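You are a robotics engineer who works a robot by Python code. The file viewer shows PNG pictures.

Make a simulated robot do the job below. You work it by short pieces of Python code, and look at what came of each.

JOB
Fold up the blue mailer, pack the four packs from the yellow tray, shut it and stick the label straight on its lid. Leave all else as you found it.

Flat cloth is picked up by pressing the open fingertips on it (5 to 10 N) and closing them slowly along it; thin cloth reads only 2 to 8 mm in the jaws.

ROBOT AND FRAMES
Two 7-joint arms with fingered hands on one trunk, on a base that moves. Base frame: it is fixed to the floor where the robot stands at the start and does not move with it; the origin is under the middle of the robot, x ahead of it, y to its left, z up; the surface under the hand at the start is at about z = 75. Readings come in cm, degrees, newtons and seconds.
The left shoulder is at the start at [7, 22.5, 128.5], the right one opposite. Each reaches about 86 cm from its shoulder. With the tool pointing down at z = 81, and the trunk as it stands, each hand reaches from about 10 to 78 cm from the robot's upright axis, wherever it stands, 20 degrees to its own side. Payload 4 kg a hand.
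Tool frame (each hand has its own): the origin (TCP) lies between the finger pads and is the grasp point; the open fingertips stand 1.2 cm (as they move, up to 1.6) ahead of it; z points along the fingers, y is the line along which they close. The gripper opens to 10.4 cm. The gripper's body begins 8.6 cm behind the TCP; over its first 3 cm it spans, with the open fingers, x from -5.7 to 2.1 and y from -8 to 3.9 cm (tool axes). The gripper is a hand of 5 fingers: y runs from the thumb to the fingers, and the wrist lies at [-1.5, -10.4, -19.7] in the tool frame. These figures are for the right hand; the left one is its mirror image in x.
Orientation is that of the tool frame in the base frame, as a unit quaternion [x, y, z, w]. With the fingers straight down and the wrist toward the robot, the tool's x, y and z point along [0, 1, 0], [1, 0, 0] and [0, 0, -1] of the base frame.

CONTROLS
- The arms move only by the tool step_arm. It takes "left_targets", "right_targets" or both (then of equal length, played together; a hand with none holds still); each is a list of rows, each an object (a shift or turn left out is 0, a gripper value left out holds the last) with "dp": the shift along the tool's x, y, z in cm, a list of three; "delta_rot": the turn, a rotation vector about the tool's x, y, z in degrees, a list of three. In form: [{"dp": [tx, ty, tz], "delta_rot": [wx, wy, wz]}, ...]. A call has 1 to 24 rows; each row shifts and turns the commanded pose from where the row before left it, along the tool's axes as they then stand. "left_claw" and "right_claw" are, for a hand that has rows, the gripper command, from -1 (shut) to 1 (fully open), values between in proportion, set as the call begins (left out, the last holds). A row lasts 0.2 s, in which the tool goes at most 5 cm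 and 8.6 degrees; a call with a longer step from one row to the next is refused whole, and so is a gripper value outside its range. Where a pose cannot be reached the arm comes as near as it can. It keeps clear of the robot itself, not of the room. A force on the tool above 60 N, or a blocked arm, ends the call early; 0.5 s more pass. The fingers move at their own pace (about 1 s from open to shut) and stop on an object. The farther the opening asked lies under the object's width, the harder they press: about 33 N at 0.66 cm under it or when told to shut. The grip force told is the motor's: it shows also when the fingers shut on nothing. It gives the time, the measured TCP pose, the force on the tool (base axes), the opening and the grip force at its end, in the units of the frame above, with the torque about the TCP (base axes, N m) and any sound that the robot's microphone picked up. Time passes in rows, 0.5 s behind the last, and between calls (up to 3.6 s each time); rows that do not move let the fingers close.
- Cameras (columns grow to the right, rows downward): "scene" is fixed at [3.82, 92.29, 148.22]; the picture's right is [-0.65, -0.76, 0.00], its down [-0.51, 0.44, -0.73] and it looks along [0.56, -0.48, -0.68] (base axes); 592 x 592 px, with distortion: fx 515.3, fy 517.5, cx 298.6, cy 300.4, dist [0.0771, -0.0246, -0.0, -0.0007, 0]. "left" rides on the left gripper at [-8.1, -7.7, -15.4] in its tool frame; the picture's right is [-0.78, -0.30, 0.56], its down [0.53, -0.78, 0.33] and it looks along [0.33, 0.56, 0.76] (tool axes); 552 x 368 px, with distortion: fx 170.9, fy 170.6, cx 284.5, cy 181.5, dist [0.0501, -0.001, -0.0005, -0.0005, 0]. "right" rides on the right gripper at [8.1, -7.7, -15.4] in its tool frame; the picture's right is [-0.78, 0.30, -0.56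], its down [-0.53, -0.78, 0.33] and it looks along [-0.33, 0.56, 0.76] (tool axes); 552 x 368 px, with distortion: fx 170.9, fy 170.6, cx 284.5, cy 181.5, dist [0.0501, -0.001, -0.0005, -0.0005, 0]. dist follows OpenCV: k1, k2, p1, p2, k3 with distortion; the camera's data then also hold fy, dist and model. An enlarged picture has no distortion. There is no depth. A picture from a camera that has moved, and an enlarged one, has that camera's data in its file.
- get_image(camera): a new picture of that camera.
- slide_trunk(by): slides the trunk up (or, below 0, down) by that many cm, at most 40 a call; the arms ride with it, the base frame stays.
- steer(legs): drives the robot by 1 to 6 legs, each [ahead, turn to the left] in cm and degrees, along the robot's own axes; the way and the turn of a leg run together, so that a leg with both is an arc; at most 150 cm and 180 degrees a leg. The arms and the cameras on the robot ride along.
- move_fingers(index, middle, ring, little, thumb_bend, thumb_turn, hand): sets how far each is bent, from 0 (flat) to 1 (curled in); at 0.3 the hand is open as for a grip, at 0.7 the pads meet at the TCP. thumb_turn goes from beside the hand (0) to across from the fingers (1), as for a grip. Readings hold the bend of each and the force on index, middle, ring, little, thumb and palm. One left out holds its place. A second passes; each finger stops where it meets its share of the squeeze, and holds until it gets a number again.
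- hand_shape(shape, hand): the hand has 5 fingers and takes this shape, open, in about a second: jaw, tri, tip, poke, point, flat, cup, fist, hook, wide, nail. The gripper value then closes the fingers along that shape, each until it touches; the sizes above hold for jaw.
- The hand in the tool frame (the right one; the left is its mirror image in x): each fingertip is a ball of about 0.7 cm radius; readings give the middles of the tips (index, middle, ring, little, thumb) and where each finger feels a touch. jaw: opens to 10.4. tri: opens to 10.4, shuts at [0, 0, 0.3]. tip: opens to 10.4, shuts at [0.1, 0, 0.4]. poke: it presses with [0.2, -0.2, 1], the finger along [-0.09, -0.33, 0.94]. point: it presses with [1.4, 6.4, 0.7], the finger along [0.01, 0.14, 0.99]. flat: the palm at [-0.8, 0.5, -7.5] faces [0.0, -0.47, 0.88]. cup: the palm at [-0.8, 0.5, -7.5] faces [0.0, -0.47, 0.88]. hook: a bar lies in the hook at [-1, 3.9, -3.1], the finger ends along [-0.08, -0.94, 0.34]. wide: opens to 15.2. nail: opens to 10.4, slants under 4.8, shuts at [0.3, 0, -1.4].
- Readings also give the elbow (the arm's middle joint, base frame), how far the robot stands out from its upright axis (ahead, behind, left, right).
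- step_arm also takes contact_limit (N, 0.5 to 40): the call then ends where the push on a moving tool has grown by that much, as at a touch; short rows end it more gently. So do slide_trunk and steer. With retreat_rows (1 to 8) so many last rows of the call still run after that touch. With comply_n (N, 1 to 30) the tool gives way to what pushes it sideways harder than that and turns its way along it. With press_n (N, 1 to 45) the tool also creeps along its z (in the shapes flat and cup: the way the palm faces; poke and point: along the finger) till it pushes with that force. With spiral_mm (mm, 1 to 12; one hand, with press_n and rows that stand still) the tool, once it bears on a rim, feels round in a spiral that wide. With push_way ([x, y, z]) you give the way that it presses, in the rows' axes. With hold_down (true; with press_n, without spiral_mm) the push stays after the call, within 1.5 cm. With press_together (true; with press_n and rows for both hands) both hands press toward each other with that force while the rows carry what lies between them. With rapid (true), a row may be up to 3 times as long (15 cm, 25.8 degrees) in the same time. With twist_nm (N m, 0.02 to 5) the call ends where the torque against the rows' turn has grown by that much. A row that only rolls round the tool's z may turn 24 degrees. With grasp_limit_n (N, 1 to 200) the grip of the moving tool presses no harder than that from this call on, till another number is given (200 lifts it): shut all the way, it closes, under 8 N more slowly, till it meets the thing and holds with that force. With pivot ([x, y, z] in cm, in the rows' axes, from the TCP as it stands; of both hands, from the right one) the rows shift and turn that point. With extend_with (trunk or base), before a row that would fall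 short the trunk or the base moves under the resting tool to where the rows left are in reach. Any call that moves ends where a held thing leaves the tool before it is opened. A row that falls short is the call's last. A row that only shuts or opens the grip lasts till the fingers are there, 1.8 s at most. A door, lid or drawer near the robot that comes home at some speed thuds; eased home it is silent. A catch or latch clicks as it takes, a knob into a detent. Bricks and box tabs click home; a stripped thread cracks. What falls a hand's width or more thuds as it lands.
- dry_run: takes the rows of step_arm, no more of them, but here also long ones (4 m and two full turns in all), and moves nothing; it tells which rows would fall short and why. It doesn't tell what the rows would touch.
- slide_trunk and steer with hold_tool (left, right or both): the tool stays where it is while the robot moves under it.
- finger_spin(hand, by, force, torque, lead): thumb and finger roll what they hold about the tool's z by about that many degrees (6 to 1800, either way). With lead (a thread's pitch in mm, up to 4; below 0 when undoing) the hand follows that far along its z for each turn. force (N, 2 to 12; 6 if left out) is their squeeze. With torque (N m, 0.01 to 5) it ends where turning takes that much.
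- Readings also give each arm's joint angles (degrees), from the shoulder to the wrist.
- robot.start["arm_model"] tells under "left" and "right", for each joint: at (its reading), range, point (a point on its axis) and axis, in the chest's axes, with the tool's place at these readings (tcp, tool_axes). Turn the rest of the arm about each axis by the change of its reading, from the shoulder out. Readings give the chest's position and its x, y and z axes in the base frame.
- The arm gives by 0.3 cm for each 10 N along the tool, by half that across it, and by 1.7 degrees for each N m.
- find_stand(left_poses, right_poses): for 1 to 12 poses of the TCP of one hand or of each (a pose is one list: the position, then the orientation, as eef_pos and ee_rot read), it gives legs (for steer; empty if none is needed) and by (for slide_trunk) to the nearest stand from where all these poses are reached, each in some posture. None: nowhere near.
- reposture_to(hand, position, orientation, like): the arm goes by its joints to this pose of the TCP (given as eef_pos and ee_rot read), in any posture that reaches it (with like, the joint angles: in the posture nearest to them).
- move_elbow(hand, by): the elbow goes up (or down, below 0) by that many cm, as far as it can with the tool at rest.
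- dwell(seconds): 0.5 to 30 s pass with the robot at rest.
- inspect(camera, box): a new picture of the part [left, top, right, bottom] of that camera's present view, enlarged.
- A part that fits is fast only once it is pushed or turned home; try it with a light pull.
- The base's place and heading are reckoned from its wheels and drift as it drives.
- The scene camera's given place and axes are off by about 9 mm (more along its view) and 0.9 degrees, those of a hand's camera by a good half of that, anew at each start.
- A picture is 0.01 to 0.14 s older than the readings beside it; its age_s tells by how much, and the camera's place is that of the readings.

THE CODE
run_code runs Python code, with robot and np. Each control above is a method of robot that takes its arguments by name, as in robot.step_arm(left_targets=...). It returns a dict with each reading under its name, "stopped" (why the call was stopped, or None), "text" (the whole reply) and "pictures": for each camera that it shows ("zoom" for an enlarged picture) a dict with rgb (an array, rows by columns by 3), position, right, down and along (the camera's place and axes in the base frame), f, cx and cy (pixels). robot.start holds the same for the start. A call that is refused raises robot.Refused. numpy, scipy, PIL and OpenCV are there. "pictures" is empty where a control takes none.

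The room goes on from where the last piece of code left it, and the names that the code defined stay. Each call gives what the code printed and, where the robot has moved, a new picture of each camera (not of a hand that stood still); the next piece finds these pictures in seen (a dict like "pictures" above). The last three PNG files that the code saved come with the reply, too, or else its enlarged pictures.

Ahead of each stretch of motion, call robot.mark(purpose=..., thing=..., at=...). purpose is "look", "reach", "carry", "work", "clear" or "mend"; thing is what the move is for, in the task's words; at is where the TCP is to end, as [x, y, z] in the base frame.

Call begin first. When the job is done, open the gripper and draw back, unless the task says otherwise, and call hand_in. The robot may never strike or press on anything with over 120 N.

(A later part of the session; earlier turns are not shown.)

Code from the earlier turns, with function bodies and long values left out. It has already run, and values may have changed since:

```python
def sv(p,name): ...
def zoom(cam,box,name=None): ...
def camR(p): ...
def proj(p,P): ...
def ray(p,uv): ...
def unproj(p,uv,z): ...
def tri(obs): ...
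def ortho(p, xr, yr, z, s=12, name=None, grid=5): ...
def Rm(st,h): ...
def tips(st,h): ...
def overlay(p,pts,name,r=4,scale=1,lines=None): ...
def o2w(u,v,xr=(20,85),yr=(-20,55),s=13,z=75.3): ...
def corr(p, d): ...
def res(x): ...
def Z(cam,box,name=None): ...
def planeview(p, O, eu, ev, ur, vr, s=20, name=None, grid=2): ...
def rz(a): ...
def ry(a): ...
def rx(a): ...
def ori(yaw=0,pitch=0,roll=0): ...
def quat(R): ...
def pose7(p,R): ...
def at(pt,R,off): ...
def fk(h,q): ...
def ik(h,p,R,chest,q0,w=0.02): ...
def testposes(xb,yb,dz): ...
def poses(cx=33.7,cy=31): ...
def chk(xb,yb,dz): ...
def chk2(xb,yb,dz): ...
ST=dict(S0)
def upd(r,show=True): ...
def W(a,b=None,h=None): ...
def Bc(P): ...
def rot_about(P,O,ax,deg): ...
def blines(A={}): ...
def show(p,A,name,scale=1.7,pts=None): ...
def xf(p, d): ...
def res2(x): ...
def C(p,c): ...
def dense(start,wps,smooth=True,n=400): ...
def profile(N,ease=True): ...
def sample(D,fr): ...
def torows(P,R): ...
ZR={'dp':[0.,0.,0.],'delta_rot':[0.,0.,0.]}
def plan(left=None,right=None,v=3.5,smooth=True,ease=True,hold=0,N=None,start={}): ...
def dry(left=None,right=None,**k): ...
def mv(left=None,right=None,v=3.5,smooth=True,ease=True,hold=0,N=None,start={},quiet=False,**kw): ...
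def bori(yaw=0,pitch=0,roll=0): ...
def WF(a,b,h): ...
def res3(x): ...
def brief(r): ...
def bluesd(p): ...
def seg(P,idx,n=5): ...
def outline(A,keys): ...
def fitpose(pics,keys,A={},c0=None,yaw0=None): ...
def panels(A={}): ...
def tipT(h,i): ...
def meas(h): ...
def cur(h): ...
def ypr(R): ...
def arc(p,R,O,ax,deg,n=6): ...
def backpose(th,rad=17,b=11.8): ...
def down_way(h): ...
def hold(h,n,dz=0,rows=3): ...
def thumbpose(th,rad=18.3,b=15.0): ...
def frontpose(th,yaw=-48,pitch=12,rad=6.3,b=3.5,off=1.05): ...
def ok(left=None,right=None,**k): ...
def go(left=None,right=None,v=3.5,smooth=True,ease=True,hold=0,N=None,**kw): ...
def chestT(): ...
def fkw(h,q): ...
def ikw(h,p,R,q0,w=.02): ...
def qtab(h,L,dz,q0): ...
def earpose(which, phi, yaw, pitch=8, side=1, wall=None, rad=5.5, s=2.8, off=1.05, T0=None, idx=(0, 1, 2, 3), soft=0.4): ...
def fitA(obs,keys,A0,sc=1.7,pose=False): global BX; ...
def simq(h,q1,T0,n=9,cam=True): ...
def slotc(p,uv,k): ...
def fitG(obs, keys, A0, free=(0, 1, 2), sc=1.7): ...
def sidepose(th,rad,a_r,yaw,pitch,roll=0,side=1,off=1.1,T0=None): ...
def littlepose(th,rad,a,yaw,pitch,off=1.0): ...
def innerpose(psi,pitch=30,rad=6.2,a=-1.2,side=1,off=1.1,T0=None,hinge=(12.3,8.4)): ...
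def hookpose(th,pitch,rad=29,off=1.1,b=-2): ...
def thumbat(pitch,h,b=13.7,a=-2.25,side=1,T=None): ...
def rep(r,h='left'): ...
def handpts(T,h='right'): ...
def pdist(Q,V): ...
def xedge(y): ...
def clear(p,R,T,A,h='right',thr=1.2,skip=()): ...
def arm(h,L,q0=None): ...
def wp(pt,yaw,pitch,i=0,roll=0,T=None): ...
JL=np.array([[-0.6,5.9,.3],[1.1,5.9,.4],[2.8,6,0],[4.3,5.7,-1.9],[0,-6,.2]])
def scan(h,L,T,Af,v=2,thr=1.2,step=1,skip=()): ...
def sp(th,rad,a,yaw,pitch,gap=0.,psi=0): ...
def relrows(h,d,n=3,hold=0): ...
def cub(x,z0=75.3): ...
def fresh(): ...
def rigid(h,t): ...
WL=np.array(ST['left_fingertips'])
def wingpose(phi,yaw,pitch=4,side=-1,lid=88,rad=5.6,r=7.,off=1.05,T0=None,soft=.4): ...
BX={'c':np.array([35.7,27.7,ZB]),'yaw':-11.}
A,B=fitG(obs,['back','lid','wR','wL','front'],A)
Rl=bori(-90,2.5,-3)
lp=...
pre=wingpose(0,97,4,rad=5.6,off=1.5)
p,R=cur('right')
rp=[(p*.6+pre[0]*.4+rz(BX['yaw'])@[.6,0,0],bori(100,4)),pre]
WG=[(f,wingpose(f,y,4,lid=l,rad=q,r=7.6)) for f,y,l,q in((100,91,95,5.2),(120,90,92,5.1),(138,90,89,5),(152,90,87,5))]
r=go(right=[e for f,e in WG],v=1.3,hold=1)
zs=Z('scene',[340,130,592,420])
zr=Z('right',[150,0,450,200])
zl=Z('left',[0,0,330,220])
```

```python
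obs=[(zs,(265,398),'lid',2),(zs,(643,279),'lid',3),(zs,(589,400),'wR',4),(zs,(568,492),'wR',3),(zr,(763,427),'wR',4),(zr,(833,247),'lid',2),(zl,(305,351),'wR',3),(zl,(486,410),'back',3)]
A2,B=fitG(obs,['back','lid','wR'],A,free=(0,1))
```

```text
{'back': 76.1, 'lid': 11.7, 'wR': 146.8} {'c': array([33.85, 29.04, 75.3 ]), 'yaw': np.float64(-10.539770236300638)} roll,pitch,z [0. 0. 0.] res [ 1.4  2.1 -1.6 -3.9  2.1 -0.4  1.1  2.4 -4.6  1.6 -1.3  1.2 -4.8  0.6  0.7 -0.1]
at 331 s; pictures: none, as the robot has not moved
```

```python
def jaw(o,h='right'):
    y=o/2+.75;T=np.array([[.6,y,.4],[-1.1,y,.4],[-2.75,y,0],[-4.25,y,-1.3],[0,-y,.3]]);return T if h=='right' else T*[-1,1,1]
A.update(back=90,lid=2,wR=84)
last=wingpose(160,90,4,lid=87,rad=5,r=7.6)
rp=[wp((-2.5,-11.5,14.6),90,4),wp((-5,-16.5,18.5),80,8),(W(-5,-17,27),bori(52,15)),(W(-.5,-10,32.5),bori(22,22)),(W(4.3,-4.6,33.2),bori(3,27)),(W(7.3,-4,31.4),bori(0,27))]
scan('right',rp,jaw(6.1),A,v=2.5,thr=1.5)
Rl=bori(-90,-3,-3.5)
lp=[(W(-1,1.7,5),bori(-90,1,-2)),(W(-1.1,3.2,9.3),bori(-90,0)),(W(-1.2,7,10.8),bori(-90,0)),(W(-1.3,10.6,9),Rl),(W(-1.5,11.4,5),Rl),(W(-1.5,11.4,1.65),Rl)]
scan('left',lp,JL,A,v=2.5,thr=1.)
def tuckpose(phi,pitch,rp=4.1,b=-4,lid=91,dn=0):
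    bw=np.radians(A['back']);l=np.radians(lid);t=np.radians(lid+phi)
    K=np.array([8.1+8.15*np.cos(bw)+15.96*np.cos(l),b,8.0*np.sin(bw)+15.96*np.sin(l)])
    R=bori(0,pitch);return at(W(K+rp*np.array([np.cos(t),0,np.sin(t)])-[0,0,dn]),R,[0,0,.35]),R
TK=[(f,tuckpose(f,pt)) for f,pt in((0,27),(8,42),(22,58),(42,70),(68,80),(92,85),(113,87))]
for f,(p,R) in TK: print(f,np.round(Bc(p),1),clear(p,R,jaw(.3),dict(A,tuck=f,lid=1),thr=2))
arm('right',rp[2:]+[e for f,e in TK])
print(ok(lp,rp,v=3.5),ok(right=rp[1::2]+[e for f,e in TK],N=24))
```

```text
0 / 27 [  1.5 -11.2  11.6] {'wR': ('f2', -1.1)}
1 / 27 [  1.2 -12.1  11.7] {'wR': ('f2', -1.1)}
2 / 27 [  0.3 -13.9  11.9] {'wR': ('f1', -0.7)}
0 / 13 [ 0.1 -4.4 -0.8] {'floor': ('th', -0.8), 'table': ('th', -1.7)}
1 / 13 [ 0.1 -4.4  0.1] {'floor': ('f1', -0.8), 'table': ('th', -0.8)}
2 / 13 [ 0.1 -4.4  1.8] {'floor': ('th', 0.7)}
12 / 13 [-0.4  5.5  1.8] {'floor': ('f1', 0.9)}
13 / 13 [-0.4  5.5  0.9] {'floor': ('f1', -0.0), 'iL': ('palm', 0.9), 'table': ('f1', 0.4)}
0 [ 7.6 -4.  28.4] {'tuck': ('f3', -0.8)}
8 [ 6.9 -4.  28.3] {'tuck': ('f3', -0.9)}
22 [ 5.9 -4.  27.9] {'tuck': ('f3', -0.7)}
42 [ 4.7 -4.  27.1] {'tuck': ('f3', -0.9)}
68 [ 3.6 -4.  25.5] {'tuck': ('f3', -0.5)}
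92 [ 3.4 -4.  23.8] {'tuck': ('f0', -0.2)}
113 [ 3.7 -4.  22.3] {'tuck': ('f0', -0.3)}
  q [-21  22  26 144  70 -84 -27] e 2.8 el [ -5.  -3. 100.] wr [ 18.   2. 119.]
  q [  17    6  -15  144    6 -115   11] e 6.6 el [15.  8. 98.] wr [ 17.  14. 122.]
  q [  11    6  -41  144  -36 -100   31] e 0.0 el [11.  9. 97.] wr [ 21.  24. 121.]
  q [ 11   6 -39 137 -36 -96  35] e 0.0 el [11.  9. 97.] wr [ 24.  25. 120.]
  q [  8   8 -39 135 -37 -90  39] e 0.0 el [ 9.  7. 96.] wr [ 24.  25. 117.]
  q [  2  16 -47 133 -54 -78  54] e 0.0 el [ 6.  3. 97.] wr [ 21.  26. 111.]
  q [  0  22 -55 126 -77 -73  73] e 0.0 el [ 5. -0. 97.] wr [ 19.  26. 105.]
  q [  0  25 -61 118 -94 -76  88] e 0.0 el [ 5. -2. 98.] wr [18. 27. 99.]
  q [   2   25  -65  108 -106  -81   99] e 0.0 el [ 6. -2. 98.] wr [18. 27. 94.]
  q [   3   24  -67  101 -111  -86  105] e 0.0 el [ 6. -1. 98.] wr [18. 27. 90.]
  q [   4   23  -67   95 -113  -88  109] e 0.0 el [ 7. -1. 98.] wr [19. 26. 88.]
right hand would fall short: row 8, 9, 10, 11, 12, 13, 14, 15, 16, 17, 18 (row 8: joint 4 at its end (1 is at the shoulder); short by 0.7 cm and 1.0 degrees; another posture of the arm reaches the last pose; with extend_with the robot looks for a place from which the rows are in reach)
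left 
right hand would fall short: row 7, 8, 9, 10, 11, 12, 13, 14 (row 7: joint 4 at its end (1 is at the shoulder); short by 1.3 cm and 3.0 degrees; another posture of the arm reaches the last pose; with extend_with the robot looks for a place from which the rows are in reach)
right 
False False
at 331 s; pictures: scene
```

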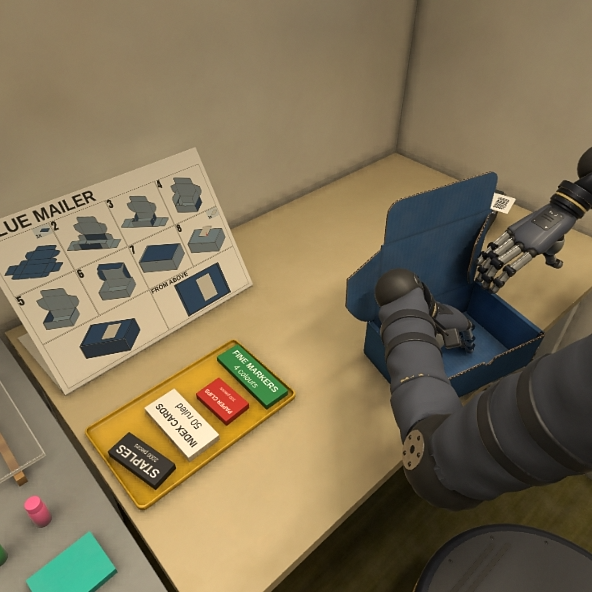

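```python
rp=[wp((-1.8,-11.5,14.6),90,4),wp((-1,-16.5,17),84,6),(W(5,-23,22),bori(66,10)),(W(10.5,-20,26.5),bori(38,14)),(W(9.6,-13,28.4),bori(12,21)),(W(8,-7,28.5),bori(1,26)),(W(7.7,-3.5,28.5),bori(0,27))]
scan('right',rp,jaw(6.1),A,v=2.5,thr=1.5)
arm('right',rp[2:])
print(ok(lp,rp,v=3.8),ok(right=rp[1:]+[e for f,e in TK],N=24))
```

```text
0 / 28 [  1.5 -11.2  11.6] {'wR': ('f2', -1.1)}
1 / 28 [  1.1 -12.1  11.7] {'wR': ('f2', -1.1)}
2 / 28 [  0.4 -13.9  11.9] {'wR': ('f1', -0.8)}
24 / 28 [ 12.8 -11.6  29.6] {'tuck': ('th', 0.8)}
25 / 28 [12.1 -9.6 29.7] {'tuck': ('th', 1.4)}
  q [ -7  31  20 122  73 -88 -43] e 0.0 el [  3.  -7. 101.] wr [ 30.  -7. 115.]
  q [  2  21  16 130  46 -86 -17] e 0.0 el [ 7. -1. 98.] wr [ 30.  -1. 118.]
  q [ -1   0  -3 141  -3 -83   2] e 0.0 el [ 5. 11. 96.] wr [ 26.  12. 118.]
  q [ -6 -10 -22 138 -35 -75  15] e 0.0 el [ 2. 17. 96.] wr [ 25.  22. 117.]
  q [ -6 -14 -28 134 -44 -73  19] e 0.0 el [ 2. 19. 97.] wr [ 25.  26. 117.]
True True
at 331 s; pictures: scene
```

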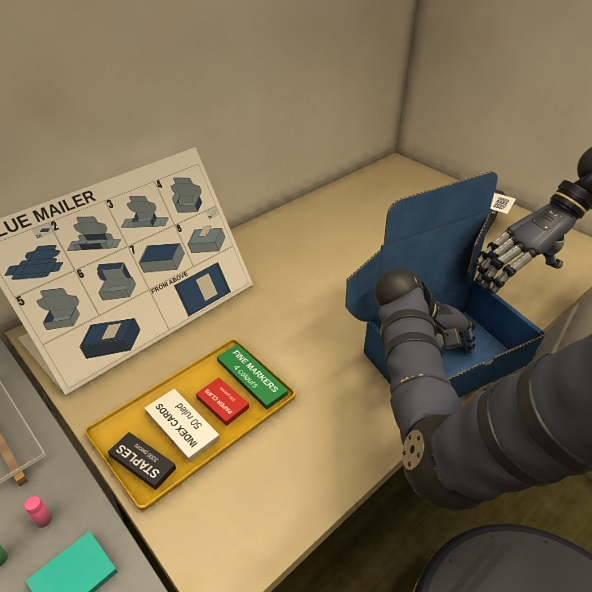

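```python
r=go(right=[last],N=2,ease=False,quiet=True)
rp=[wp((-1,-11.5,14.6),90,4),wp((-.5,-16.5,16.5),86,6),(W(5,-23,22),bori(66,10)),(W(10.2,-20,26.5),bori(38,14)),(W(9.1,-13,28.4),bori(12,21)),(W(7.6,-7,28.5),bori(1,26)),(W(7.3,-3.5,28.5),bori(0,27))]
robot.mark(purpose='reach',thing='blue mailer (tuck flap)',at=[float(v) for v in rp[-1][0]])
r=go(right=rp[:2],v=3.5,ease=False,quiet=True)
r=go(lp,rp[2:],v=3.6,right_claw=.05,quiet=True);print(r['stopped'],ST['right_joint angles'])
r=robot.step_arm(left_targets=[ZR]*5,press_n=22,push_way=down_way('left'),hold_down=True);upd(r);rep(r);rep(r,'right')
zs=Z('scene',[340,130,592,420]);show(zs,A,'/tmp/zs.png')
zr=Z('right',[130,60,500,368]);show(zr,A,'/tmp/zr.png')
zl=Z('left',[0,0,330,220]);show(zl,A,'/tmp/zl.png')
```

```text
None [9.2, 9.5, -42.0, 134.8, -36.8, -92.8, 41.2]
  * left_mean force [-0.52, 3.39, 15.01]
  * left_still pressing with 22
  * left_touch [None, [1.52, 5.95, 1.04], None, None, None]
  * right_mean force [-0.06, 0.22, 0.14]
l p [36.61, 40.08, 76.6] F [-2.1, 4.7, 19.4] M [-1.12, -0.03, -0.07] w 10.31 ff [0.0, 19.8, 0.1, 0.1, 0.0, 0.1] el [15.26, 66.33, 100.14]
r p [42.36, 24.06, 103.62] F [-0.4, 0.2, 0.4] M [0.0, 0.02, 0.01] w 8.1 ff [0.0, 0.0, 0.0, 0.1, 0.0, 0.1] el [10.48, 6.5, 96.45]
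['clock: 340.5']
bend [0.32, 0.32, 0.31, 0.31, 0.3, 0.97] tips [[-2.03, 5.34, 0.86], [-0.46, 5.41, 0.84], [1.29, 5.27, 1.05], [3.1, 5.46, 2.8], [-1.38, 17.0, 1.22]]
['clock: 340.5']
bend [0.39, 0.4, 0.39, 0.39, 0.39, 0.99] tips [[11.49, -2.91, 30.11], [11.54, -4.61, 30.16], [11.41, -6.17, 30.56], [10.98, -7.81, 31.87], [3.05, -3.53, 25.96]]
at 341 s; pictures: scene, right, left, zs.png, zr.png, zl.png
```

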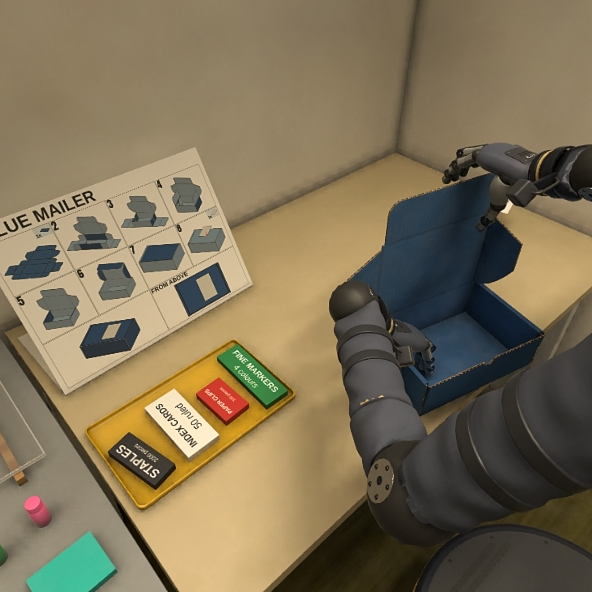

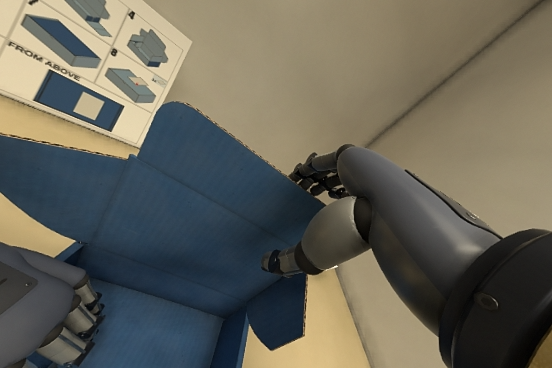

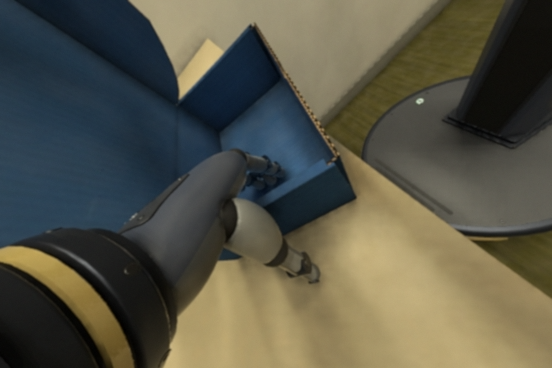

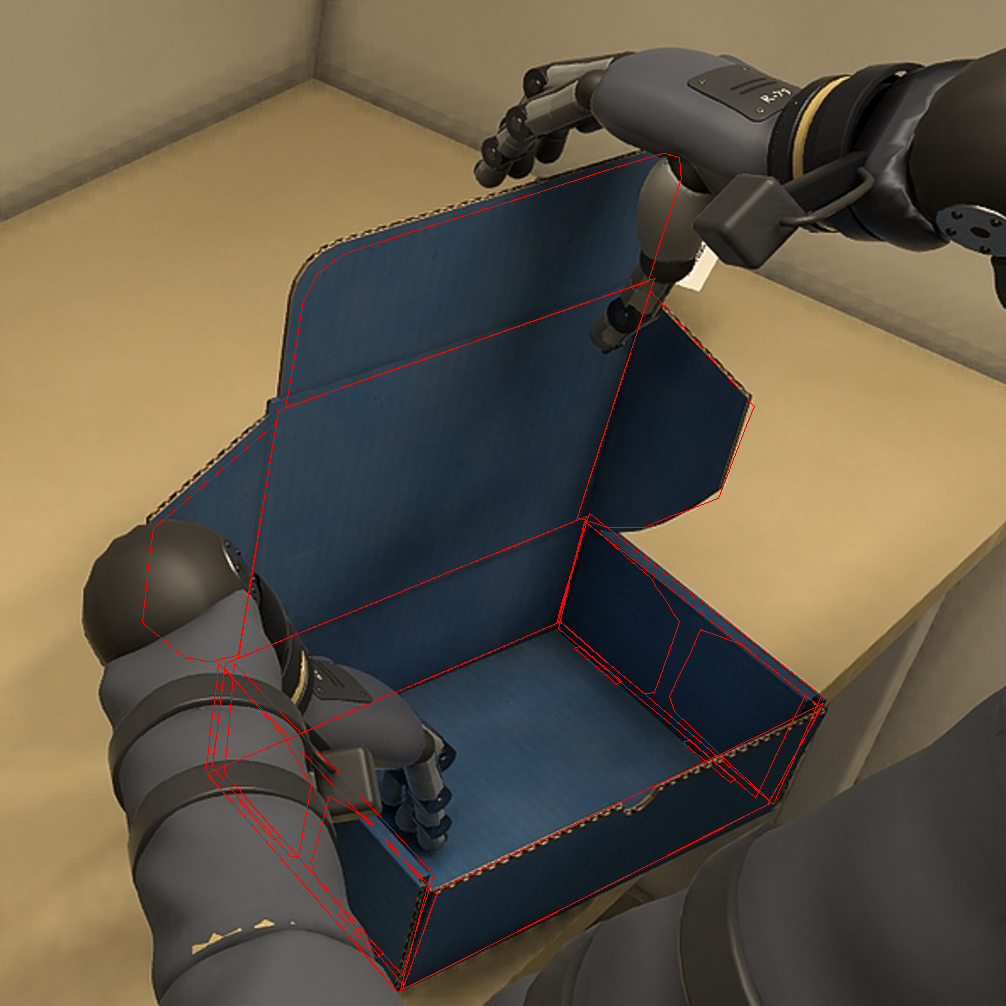

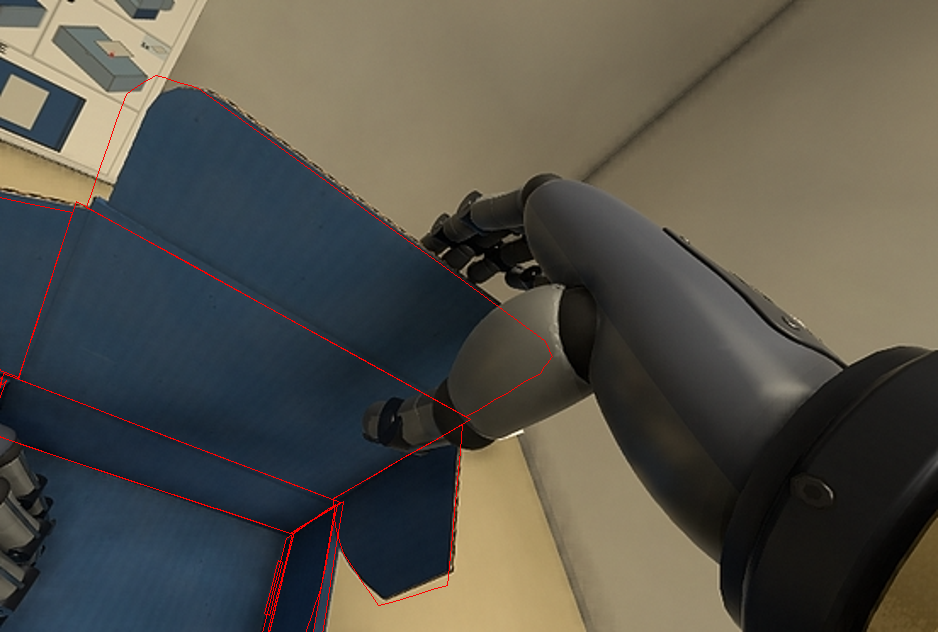

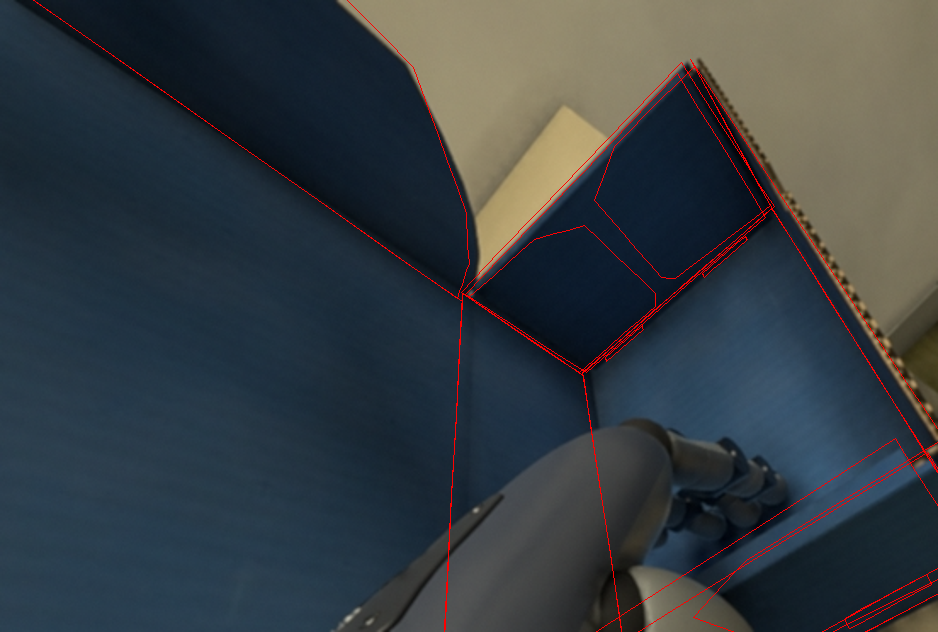

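```python
A.update(lid=.5)
p0=tuckpose(0,27,b=-3.5,lid=90.5)
robot.mark(purpose='work',thing='blue mailer (crease the tuck flap)',at=[float(v) for v in tuckpose(113,87,b=-3.5)[0]])
r=go(right=[p0],N=2,hold=6,right_claw=-1,grasp_limit_n=25);rep(r,'right')
zs=Z('scene',[370,120,560,310]);show(zs,A,'/tmp/zs.png')
zr=Z('right',[200,90,420,300]);show(zr,A,'/tmp/zr.png')
```

```text
* left_mean force [-2.78, 8.04, 22.14]
  * left_still pressing with 22
  * left_touch [None, [1.56, 6.24, 1.1], None, None, None]
  * right_mean force [-0.02, -0.04, 0.11]
  * right_touch [[0.7, 0.81, -2.63], None, None, None, [0.02, -0.93, 0.63]]
l p [36.74, 40.27, 76.58] F [-1.0, 7.3, 19.8] M [-1.23, -0.08, -0.1] w 10.51 ff [0.0, 20.3, 0.0, 0.1, 0.0, 0.0] el [15.69, 66.74, 100.24]
r p [43.06, 24.04, 103.71] F [-1.2, 0.3, 2.6] M [0.02, 0.2, -0.02] w 0.04 ff [3.5, 0.1, 0.1, 0.0, 3.7, 0.1] el [11.73, 5.65, 97.15]
['clock: 343.4']
bend [0.67, 0.71, 0.71, 0.44, 0.66, 1.0] tips [[8.65, -2.81, 28.24], [8.42, -4.51, 28.21], [8.34, -6.17, 28.68], [11.14, -7.76, 31.48], [6.74, -3.43, 27.32]]
at 344 s; pictures: scene, right, zs.png, zr.png
```

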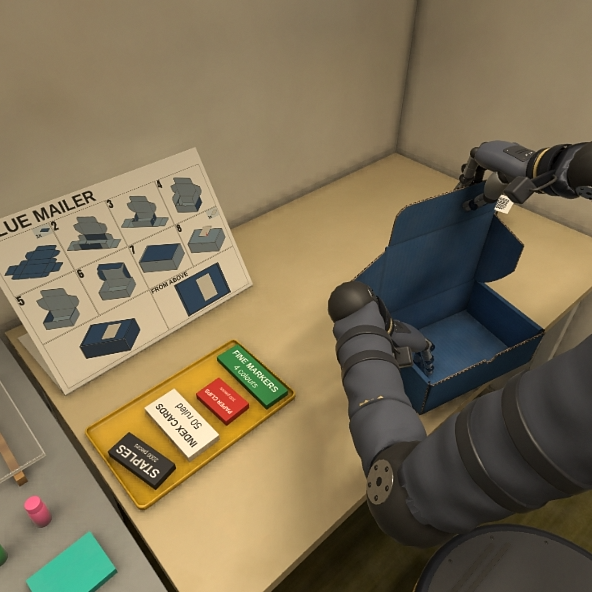

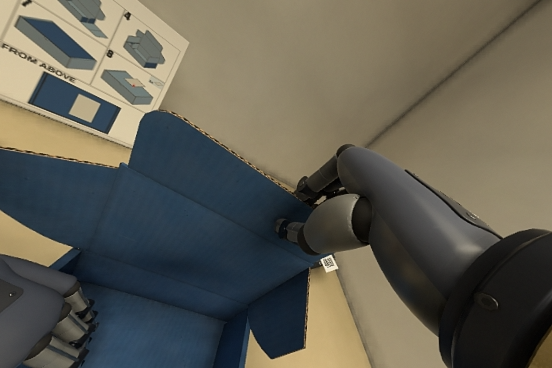

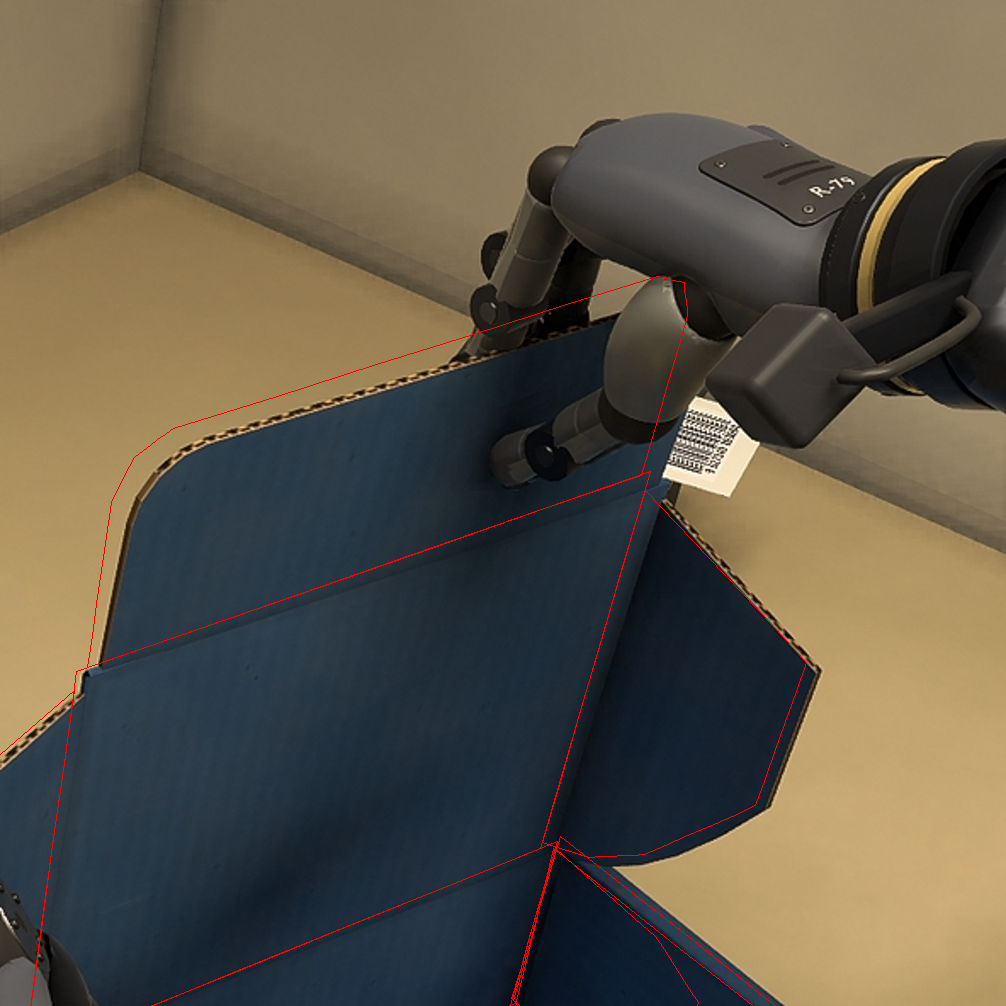

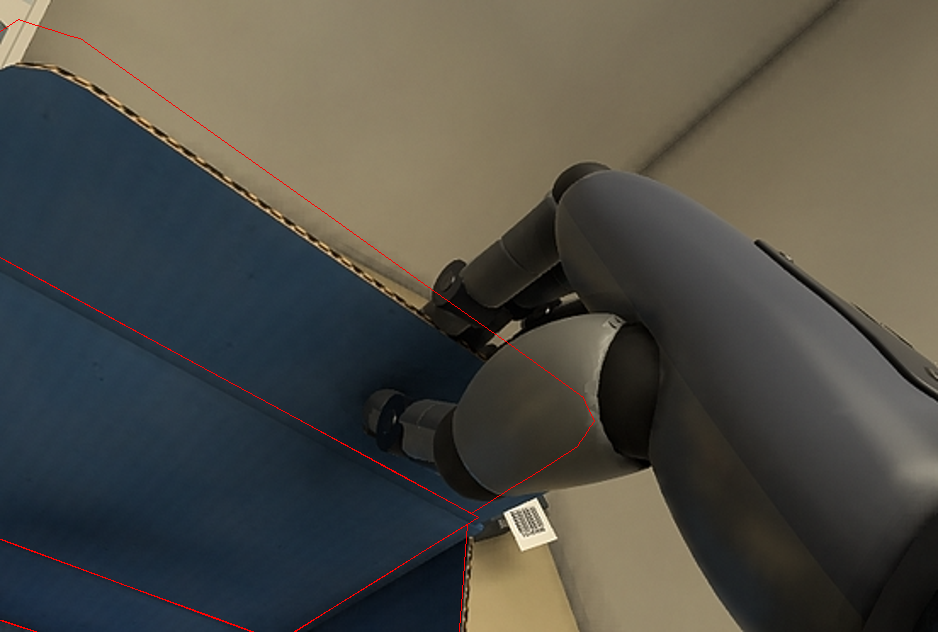

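```python
fresh();print(ST['right_finger forces'])
TK=[(f,tuckpose(f,pt,b=-3.5,lid=91,rp=4.1,dn=d)) for f,pt,d in((10,39,.1),(24,53,.2),(42,68,.3),(62,80,.3))]
r=go(right=[e for f,e in TK],v=2.2,hold=1);rep(r,'right');print(ST['right_joint angles'])
A.update(tuck=60)
zs=Z('scene',[370,120,592,342]);show(zs,A,'/tmp/zs.png')
zr=Z('right',[60,60,420,300]);show(zr,A,'/tmp/zr.png')
```

```text
[12.9, 5.6, 5.2, 0.0, 24.6, 0.0]
  * left_still pressing with 22
  * left_touch [None, [1.5, 5.75, 1.17], None, None, None]
  * right_touch [[0.5, -0.22, 0.21], [-0.92, -0.24, 0.2], [-2.8, -0.13, -0.1], None, [0.0, -0.49, 0.23]]
l p [36.7, 39.52, 76.68] F [0.5, -4.3, 24.8] M [-1.5, -0.09, -0.03] w 10.42 ff [0.0, 24.3, 0.0, 0.0, 0.1, 0.0] el [15.58, 66.4, 100.0]
r p [38.78, 24.63, 101.14] F [-1.1, -0.5, 6.1] M [-0.21, 0.09, 0.1] w 0.04 ff [9.7, 8.8, 7.9, 0.1, 21.6, 0.1] el [5.51, -1.46, 97.74]
['clock: 348.3']
bend [0.71, 0.71, 0.71, 0.46, 0.67, 1.0] tips [[3.96, -3.16, 25.93], [3.91, -4.49, 25.95], [3.66, -6.41, 26.22], [3.05, -7.93, 30.06], [3.53, -3.59, 24.79]]
[1.0, 24.6, -64.1, 108.7, -106.7, -80.0, 98.1]
at 348 s; pictures: scene, right, left, zs.png, zr.png
```

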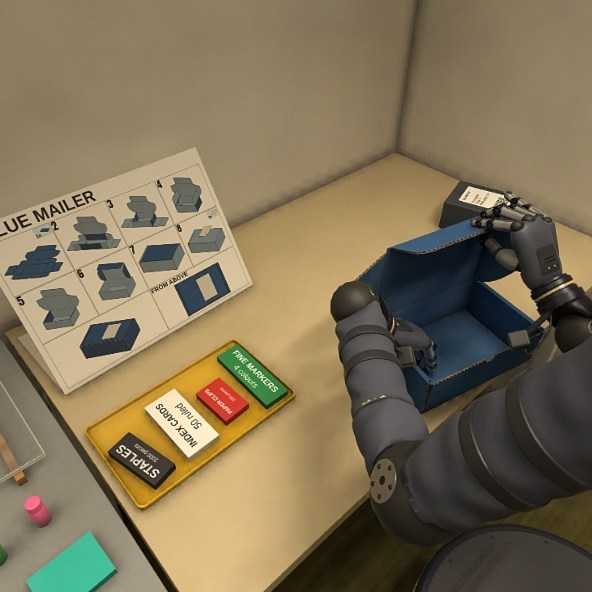

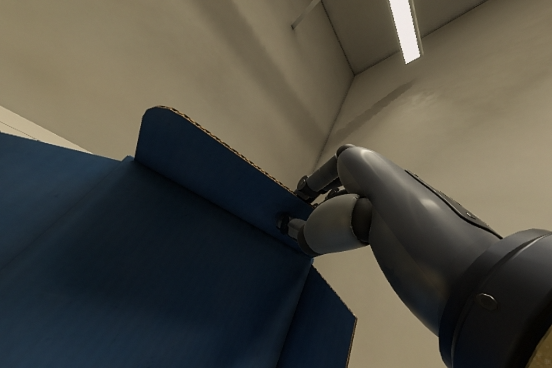

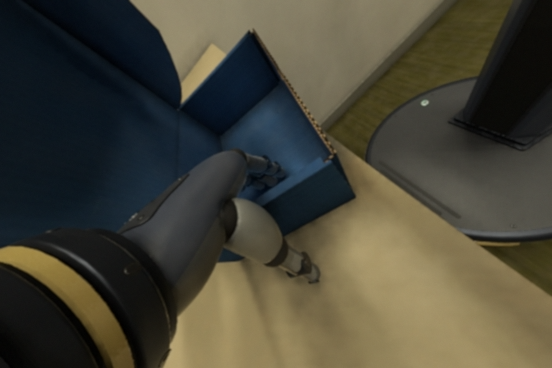

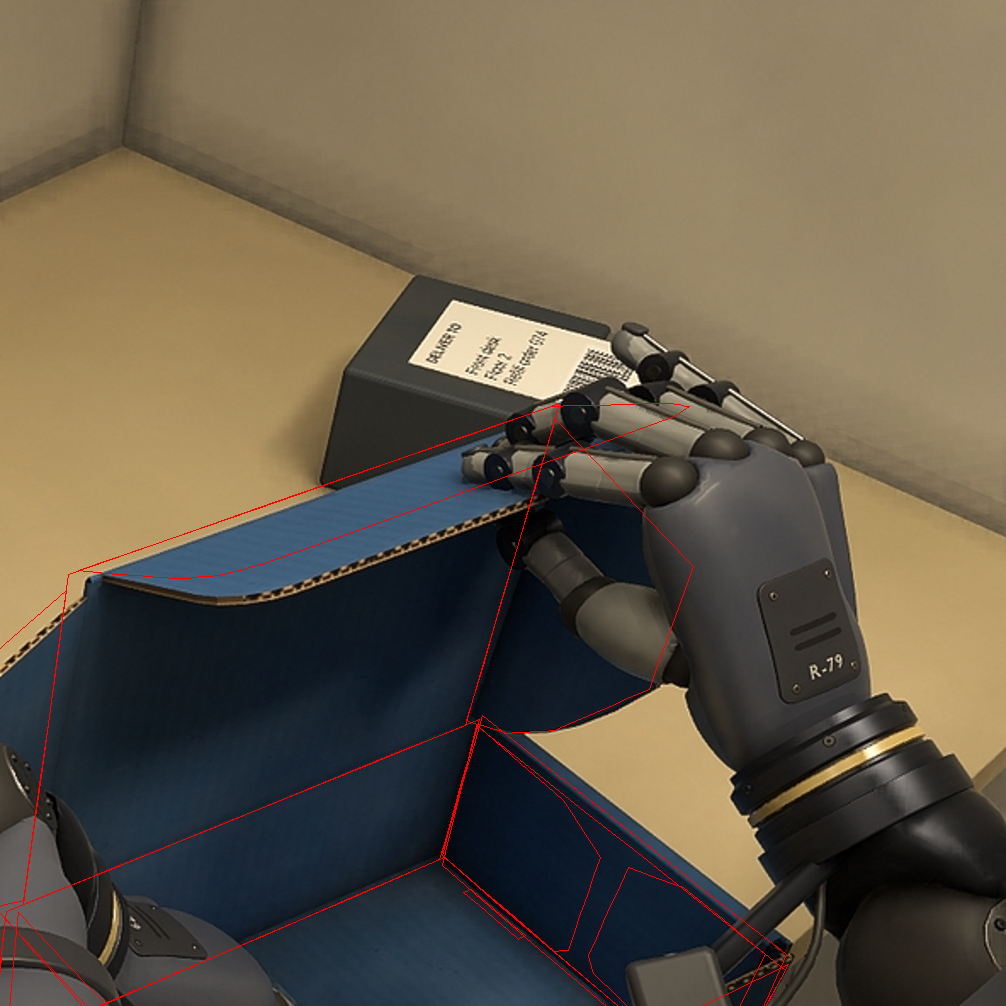

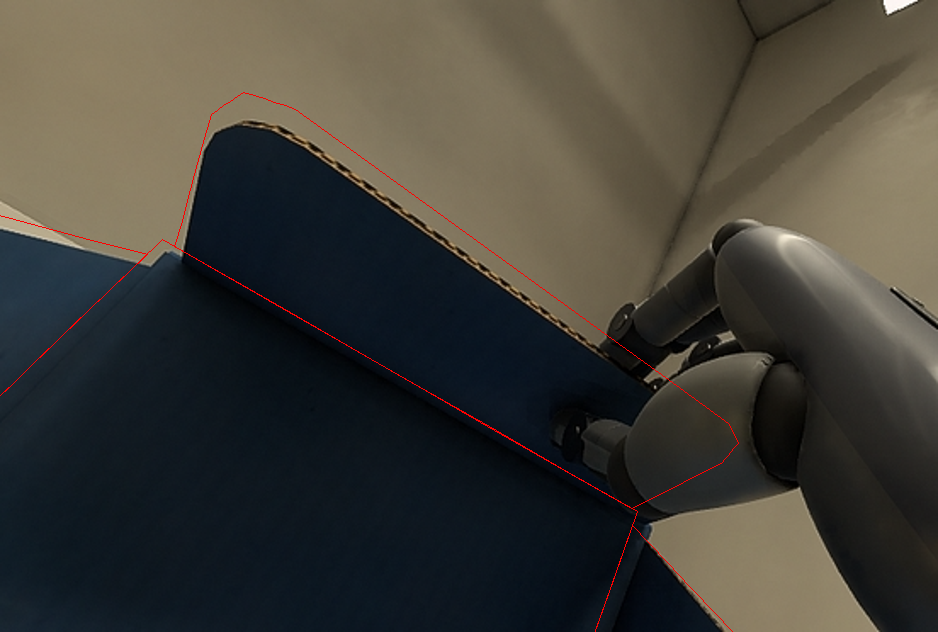

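```python
TK=[(f,tuckpose(f,pt,b=-3.5,lid=91,rp=4.0,dn=d)) for f,pt,d in((78,85,.3),(93,88,.3),(107,89,.3))]
r=go(right=[e for f,e in TK],v=1.2,hold=1);rep(r,'right');print(ST['right_joint angles'])
A.update(tuck=112,lid=1.5)
zs=Z('scene',[370,170,562,360]);show(zs,A,'/tmp/zs.png')
zr=Z('right',[60,60,420,300]);show(zr,A,'/tmp/zr.png')
```

```text
* left_still pressing with 22
  * left_touch [None, [1.48, 6.01, 1.2], None, None, None]
  * right_touch [[0.04, -0.13, 0.47], [-0.92, 0.03, 0.69], [-2.8, -0.35, 0.09], None, [-0.14, -0.62, 0.14]]
l p [36.73, 39.68, 76.63] F [0.3, -0.4, 22.2] M [-1.34, -0.08, 0.0] w 10.45 ff [0.1, 22.0, 0.0, 0.0, 0.0, 0.0] el [15.58, 66.4, 100.0]
r p [38.8, 24.64, 98.14] F [-3.2, -0.2, 11.3] M [-0.35, -0.22, -0.02] w 0.04 ff [13.3, 15.7, 6.1, 0.0, 21.8, 0.0] el [6.76, 0.08, 97.33]
['clock: 350.2']
bend [0.7, 0.71, 0.72, 0.46, 0.67, 1.0] tips [[4.03, -3.42, 23.13], [3.93, -4.58, 23.1], [3.5, -6.33, 23.04], [2.39, -7.94, 26.89], [3.83, -3.73, 21.8]]
[3.6, 22.2, -66.1, 94.3, -116.2, -87.9, 109.4]
at 350 s; pictures: scene, right, zs.png, zr.png
```

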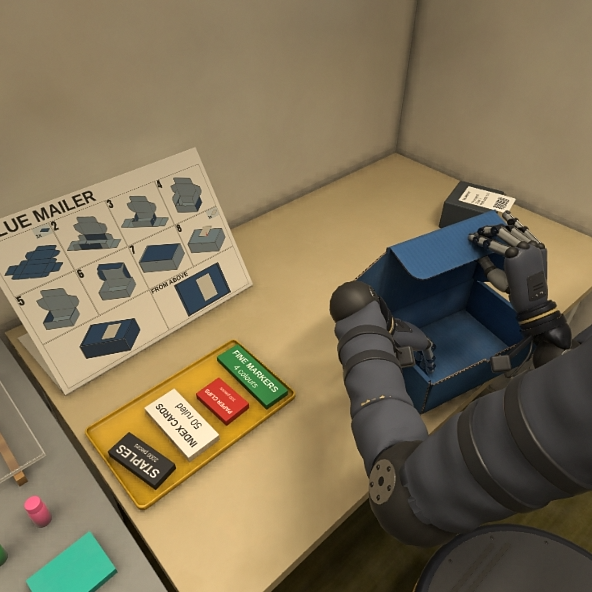

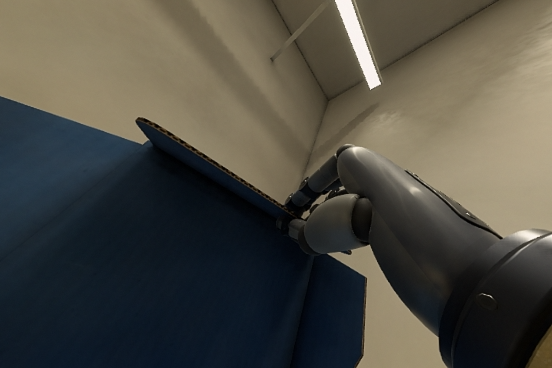

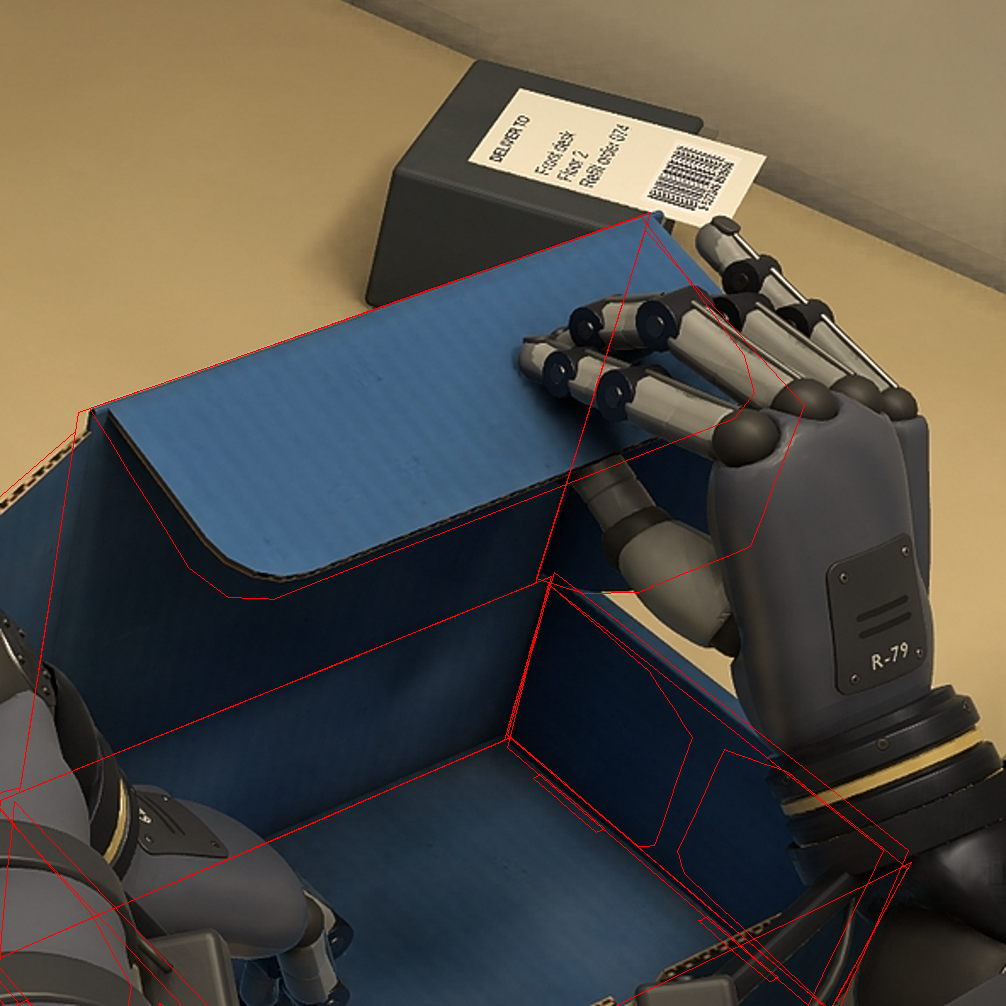

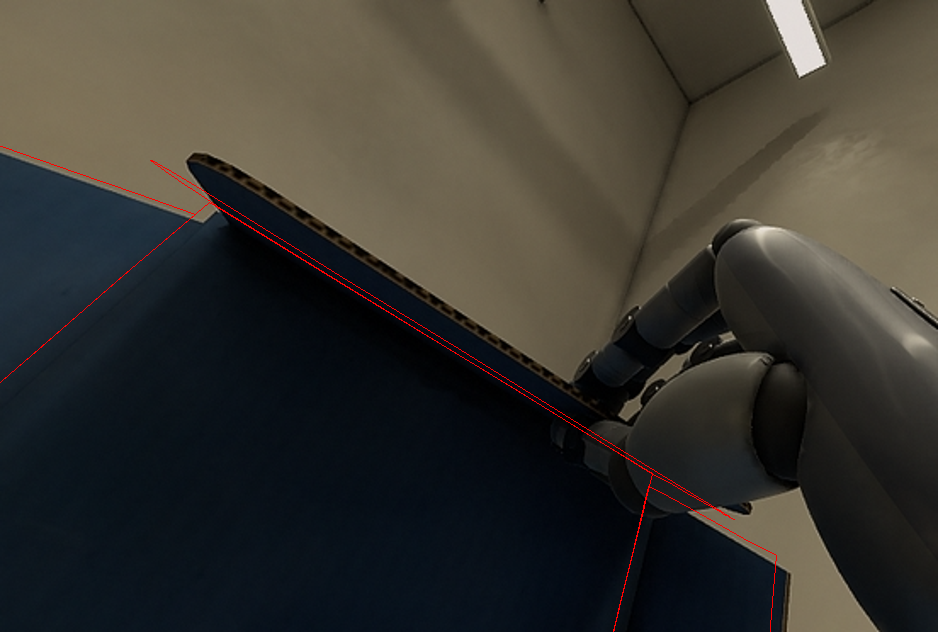

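```python
lastT=tuckpose(114,89,b=-3.5,lid=91,rp=4.0,dn=.3)
A.update(tuck=47,lid=1)
rp=[(W(1.3,-3.6,24.3),bori(0,86)),(W(-1.2,-3.8,23),bori(1,76)),(W(-1.6,-4,18.5),bori(3,55)),(W(-.8,-4.3,12.5),bori(5,28)),(W(0,-4.5,7.5),bori(7,8)),(W(0.6,-4.5,2.6),bori(8,2))]
scan('right',rp,jaw(9),A,v=2.5,thr=1.3)
arm('right',rp)
def wpl(pt,yaw,pitch,i=0): return wp(pt,yaw,pitch,i,T=WL)
lp=[(W(-1.5,11.8,6),bori(-90,0)),(W(-1.3,16,11.5),bori(-90,2)),wpl((.5,19,14),-91,4),wpl((4,23,14.7),-93,4)]
scan('left',lp,JL,A,v=2.5,thr=1.3)
arm('left',lp[1:])
print(ok(lp,rp,v=3.8))
```

```text
0 / 23 [ 4.1 -4.6 27.7] {'tuck': ('f2', -0.8)}
1 / 23 [ 3.5 -4.7 28.4] {'tuck': ('f2', -0.9)}
2 / 23 [ 2.1 -4.7 29.5] {'tuck': ('f1', -0.6)}
3 / 23 [ 1.1 -4.8 29.1] {'tuck': ('f1', 0.2)}
4 / 23 [ 0.5 -4.9 28.3] {'tuck': ('f1', 1.0)}
21 / 23 [ 5.6 -4.9  5.7] {'back': ('f1', 0.9), 'lid': ('f1', 0.9)}
22 / 23 [ 5.8 -4.9  3.5] {'back': ('f1', 0.5), 'lid': ('f1', 0.7)}
23 / 23 [ 6.  -4.9  2.4] {'floor': ('th', 1.2), 'back': ('f1', 0.3), 'lid': ('f1', 0.9)}
  q [   0   23  -67  102 -115  -86  104] e 0.0 el [ 5. -1. 98.] wr [16. 27. 91.]
  q [  -4   25  -68  109 -109  -83   99] e 0.0 el [ 2. -1. 98.] wr [12. 27. 93.]
  q [ -8  26 -65 117 -88 -77  90] e 0.0 el [ 1. -2. 98.] wr [12. 27. 97.]
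  q [ -4  28 -60 123 -52 -76  76] e 0.0 el [ 3. -3. 99.] wr [ 16.  25. 100.]
  q [  2  27 -54 119 -23 -78  66] e 0.0 el [ 6. -3. 99.] wr [ 22.  24. 101.]
  q [  4  26 -53 110 -16 -72  65] e 0.0 el [ 7. -2. 99.] wr [25. 23. 97.]
0 / 14 [-0.4  5.5 -0.8] {'floor': ('f2', -0.4), 'efL': ('palm', 0.9), 'ebL': ('palm', 0.5), 'oL': ('palm', 0.0), 'iL': ('palm', -0.2), 'table': ('f1', -1.3)}
1 / 14 [-0.4  5.5  0.2] {'floor': ('f1', -0.7), 'ebL': ('palm', 1.1), 'oL': ('palm', 0.9), 'iL': ('palm', 0.4), 'table': ('f1', -0.3)}
  q [  24   31  -37   98 -106   83  114] e 0.0 el [ 15.  72. 103.] wr [ 41.  55. 106.]
  q [ 28  36 -30  83 -96  89  97] e 0.0 el [ 16.  75. 106.] wr [ 46.  66. 106.]
  q [ 38  33 -31  68 -95  94  88] e 0.0 el [ 20.  73. 107.] wr [ 51.  70. 107.]
True
at 350 s; pictures: scene
```

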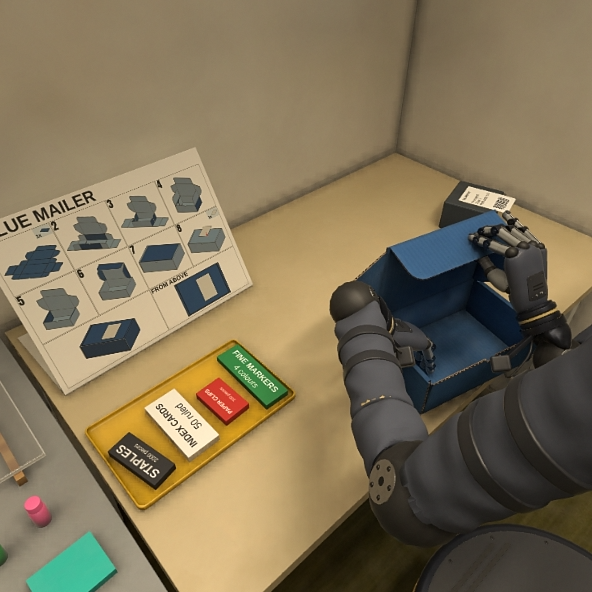

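```python
r=go(right=[lastT],N=2,ease=False,quiet=True)
robot.mark(purpose='clear',thing='blue mailer (tuck flap)',at=[float(v) for v in rp[1][0]])
r=go(right=[(W(1.3,-3.6,24.8),bori(0,86)),(W(-1.2,-3.8,24),bori(1,78))],N=6,right_claw=.18,grasp_limit_n=200,quiet=True);print(r['stopped'],ST['right_gripper_width'])
rp=rp[2:-1]+[(W(0.3,-4.5,2.6),bori(8,2))]
robot.mark(purpose='reach',thing='blue mailer (floor, to hold it; left lid wing)',at=[float(v) for v in rp[-1][0]])
r=go(lp,rp,v=3.8,left_claw=1);print(ST['right_joint angles'],ST['left_joint angles'])
zs=Z('scene',[340,160,592,420]);show(zs,A,'/tmp/zs.png')
zl=Z('left',[100,0,400,240]);show(zl,A,'/tmp/zl.png')
```

```text
None 9.3
l p [46.75, 58.28, 88.32] F [0.6, 1.2, 0.5] M [-0.03, -0.01, 0.01] w 15.16 ff [0.0, 0.0, 0.0, 0.1, 0.1, 0.1] el [20.62, 74.19, 107.78]
r p [35.36, 24.48, 77.92] F [-1.2, -0.3, 0.4] M [0.01, 0.0, 0.0] w 9.27 ff [0.1, 0.0, 0.0, 0.1, 0.0, 0.0] el [5.46, -1.3, 97.93]
[0.5, 24.4, -49.7, 111.2, -17.8, -71.9, 61.6] [38.0, 34.5, -32.9, 70.1, -94.5, 93.2, 90.2]
at 357 s; pictures: scene, right, left, zs.png, zl.png
```

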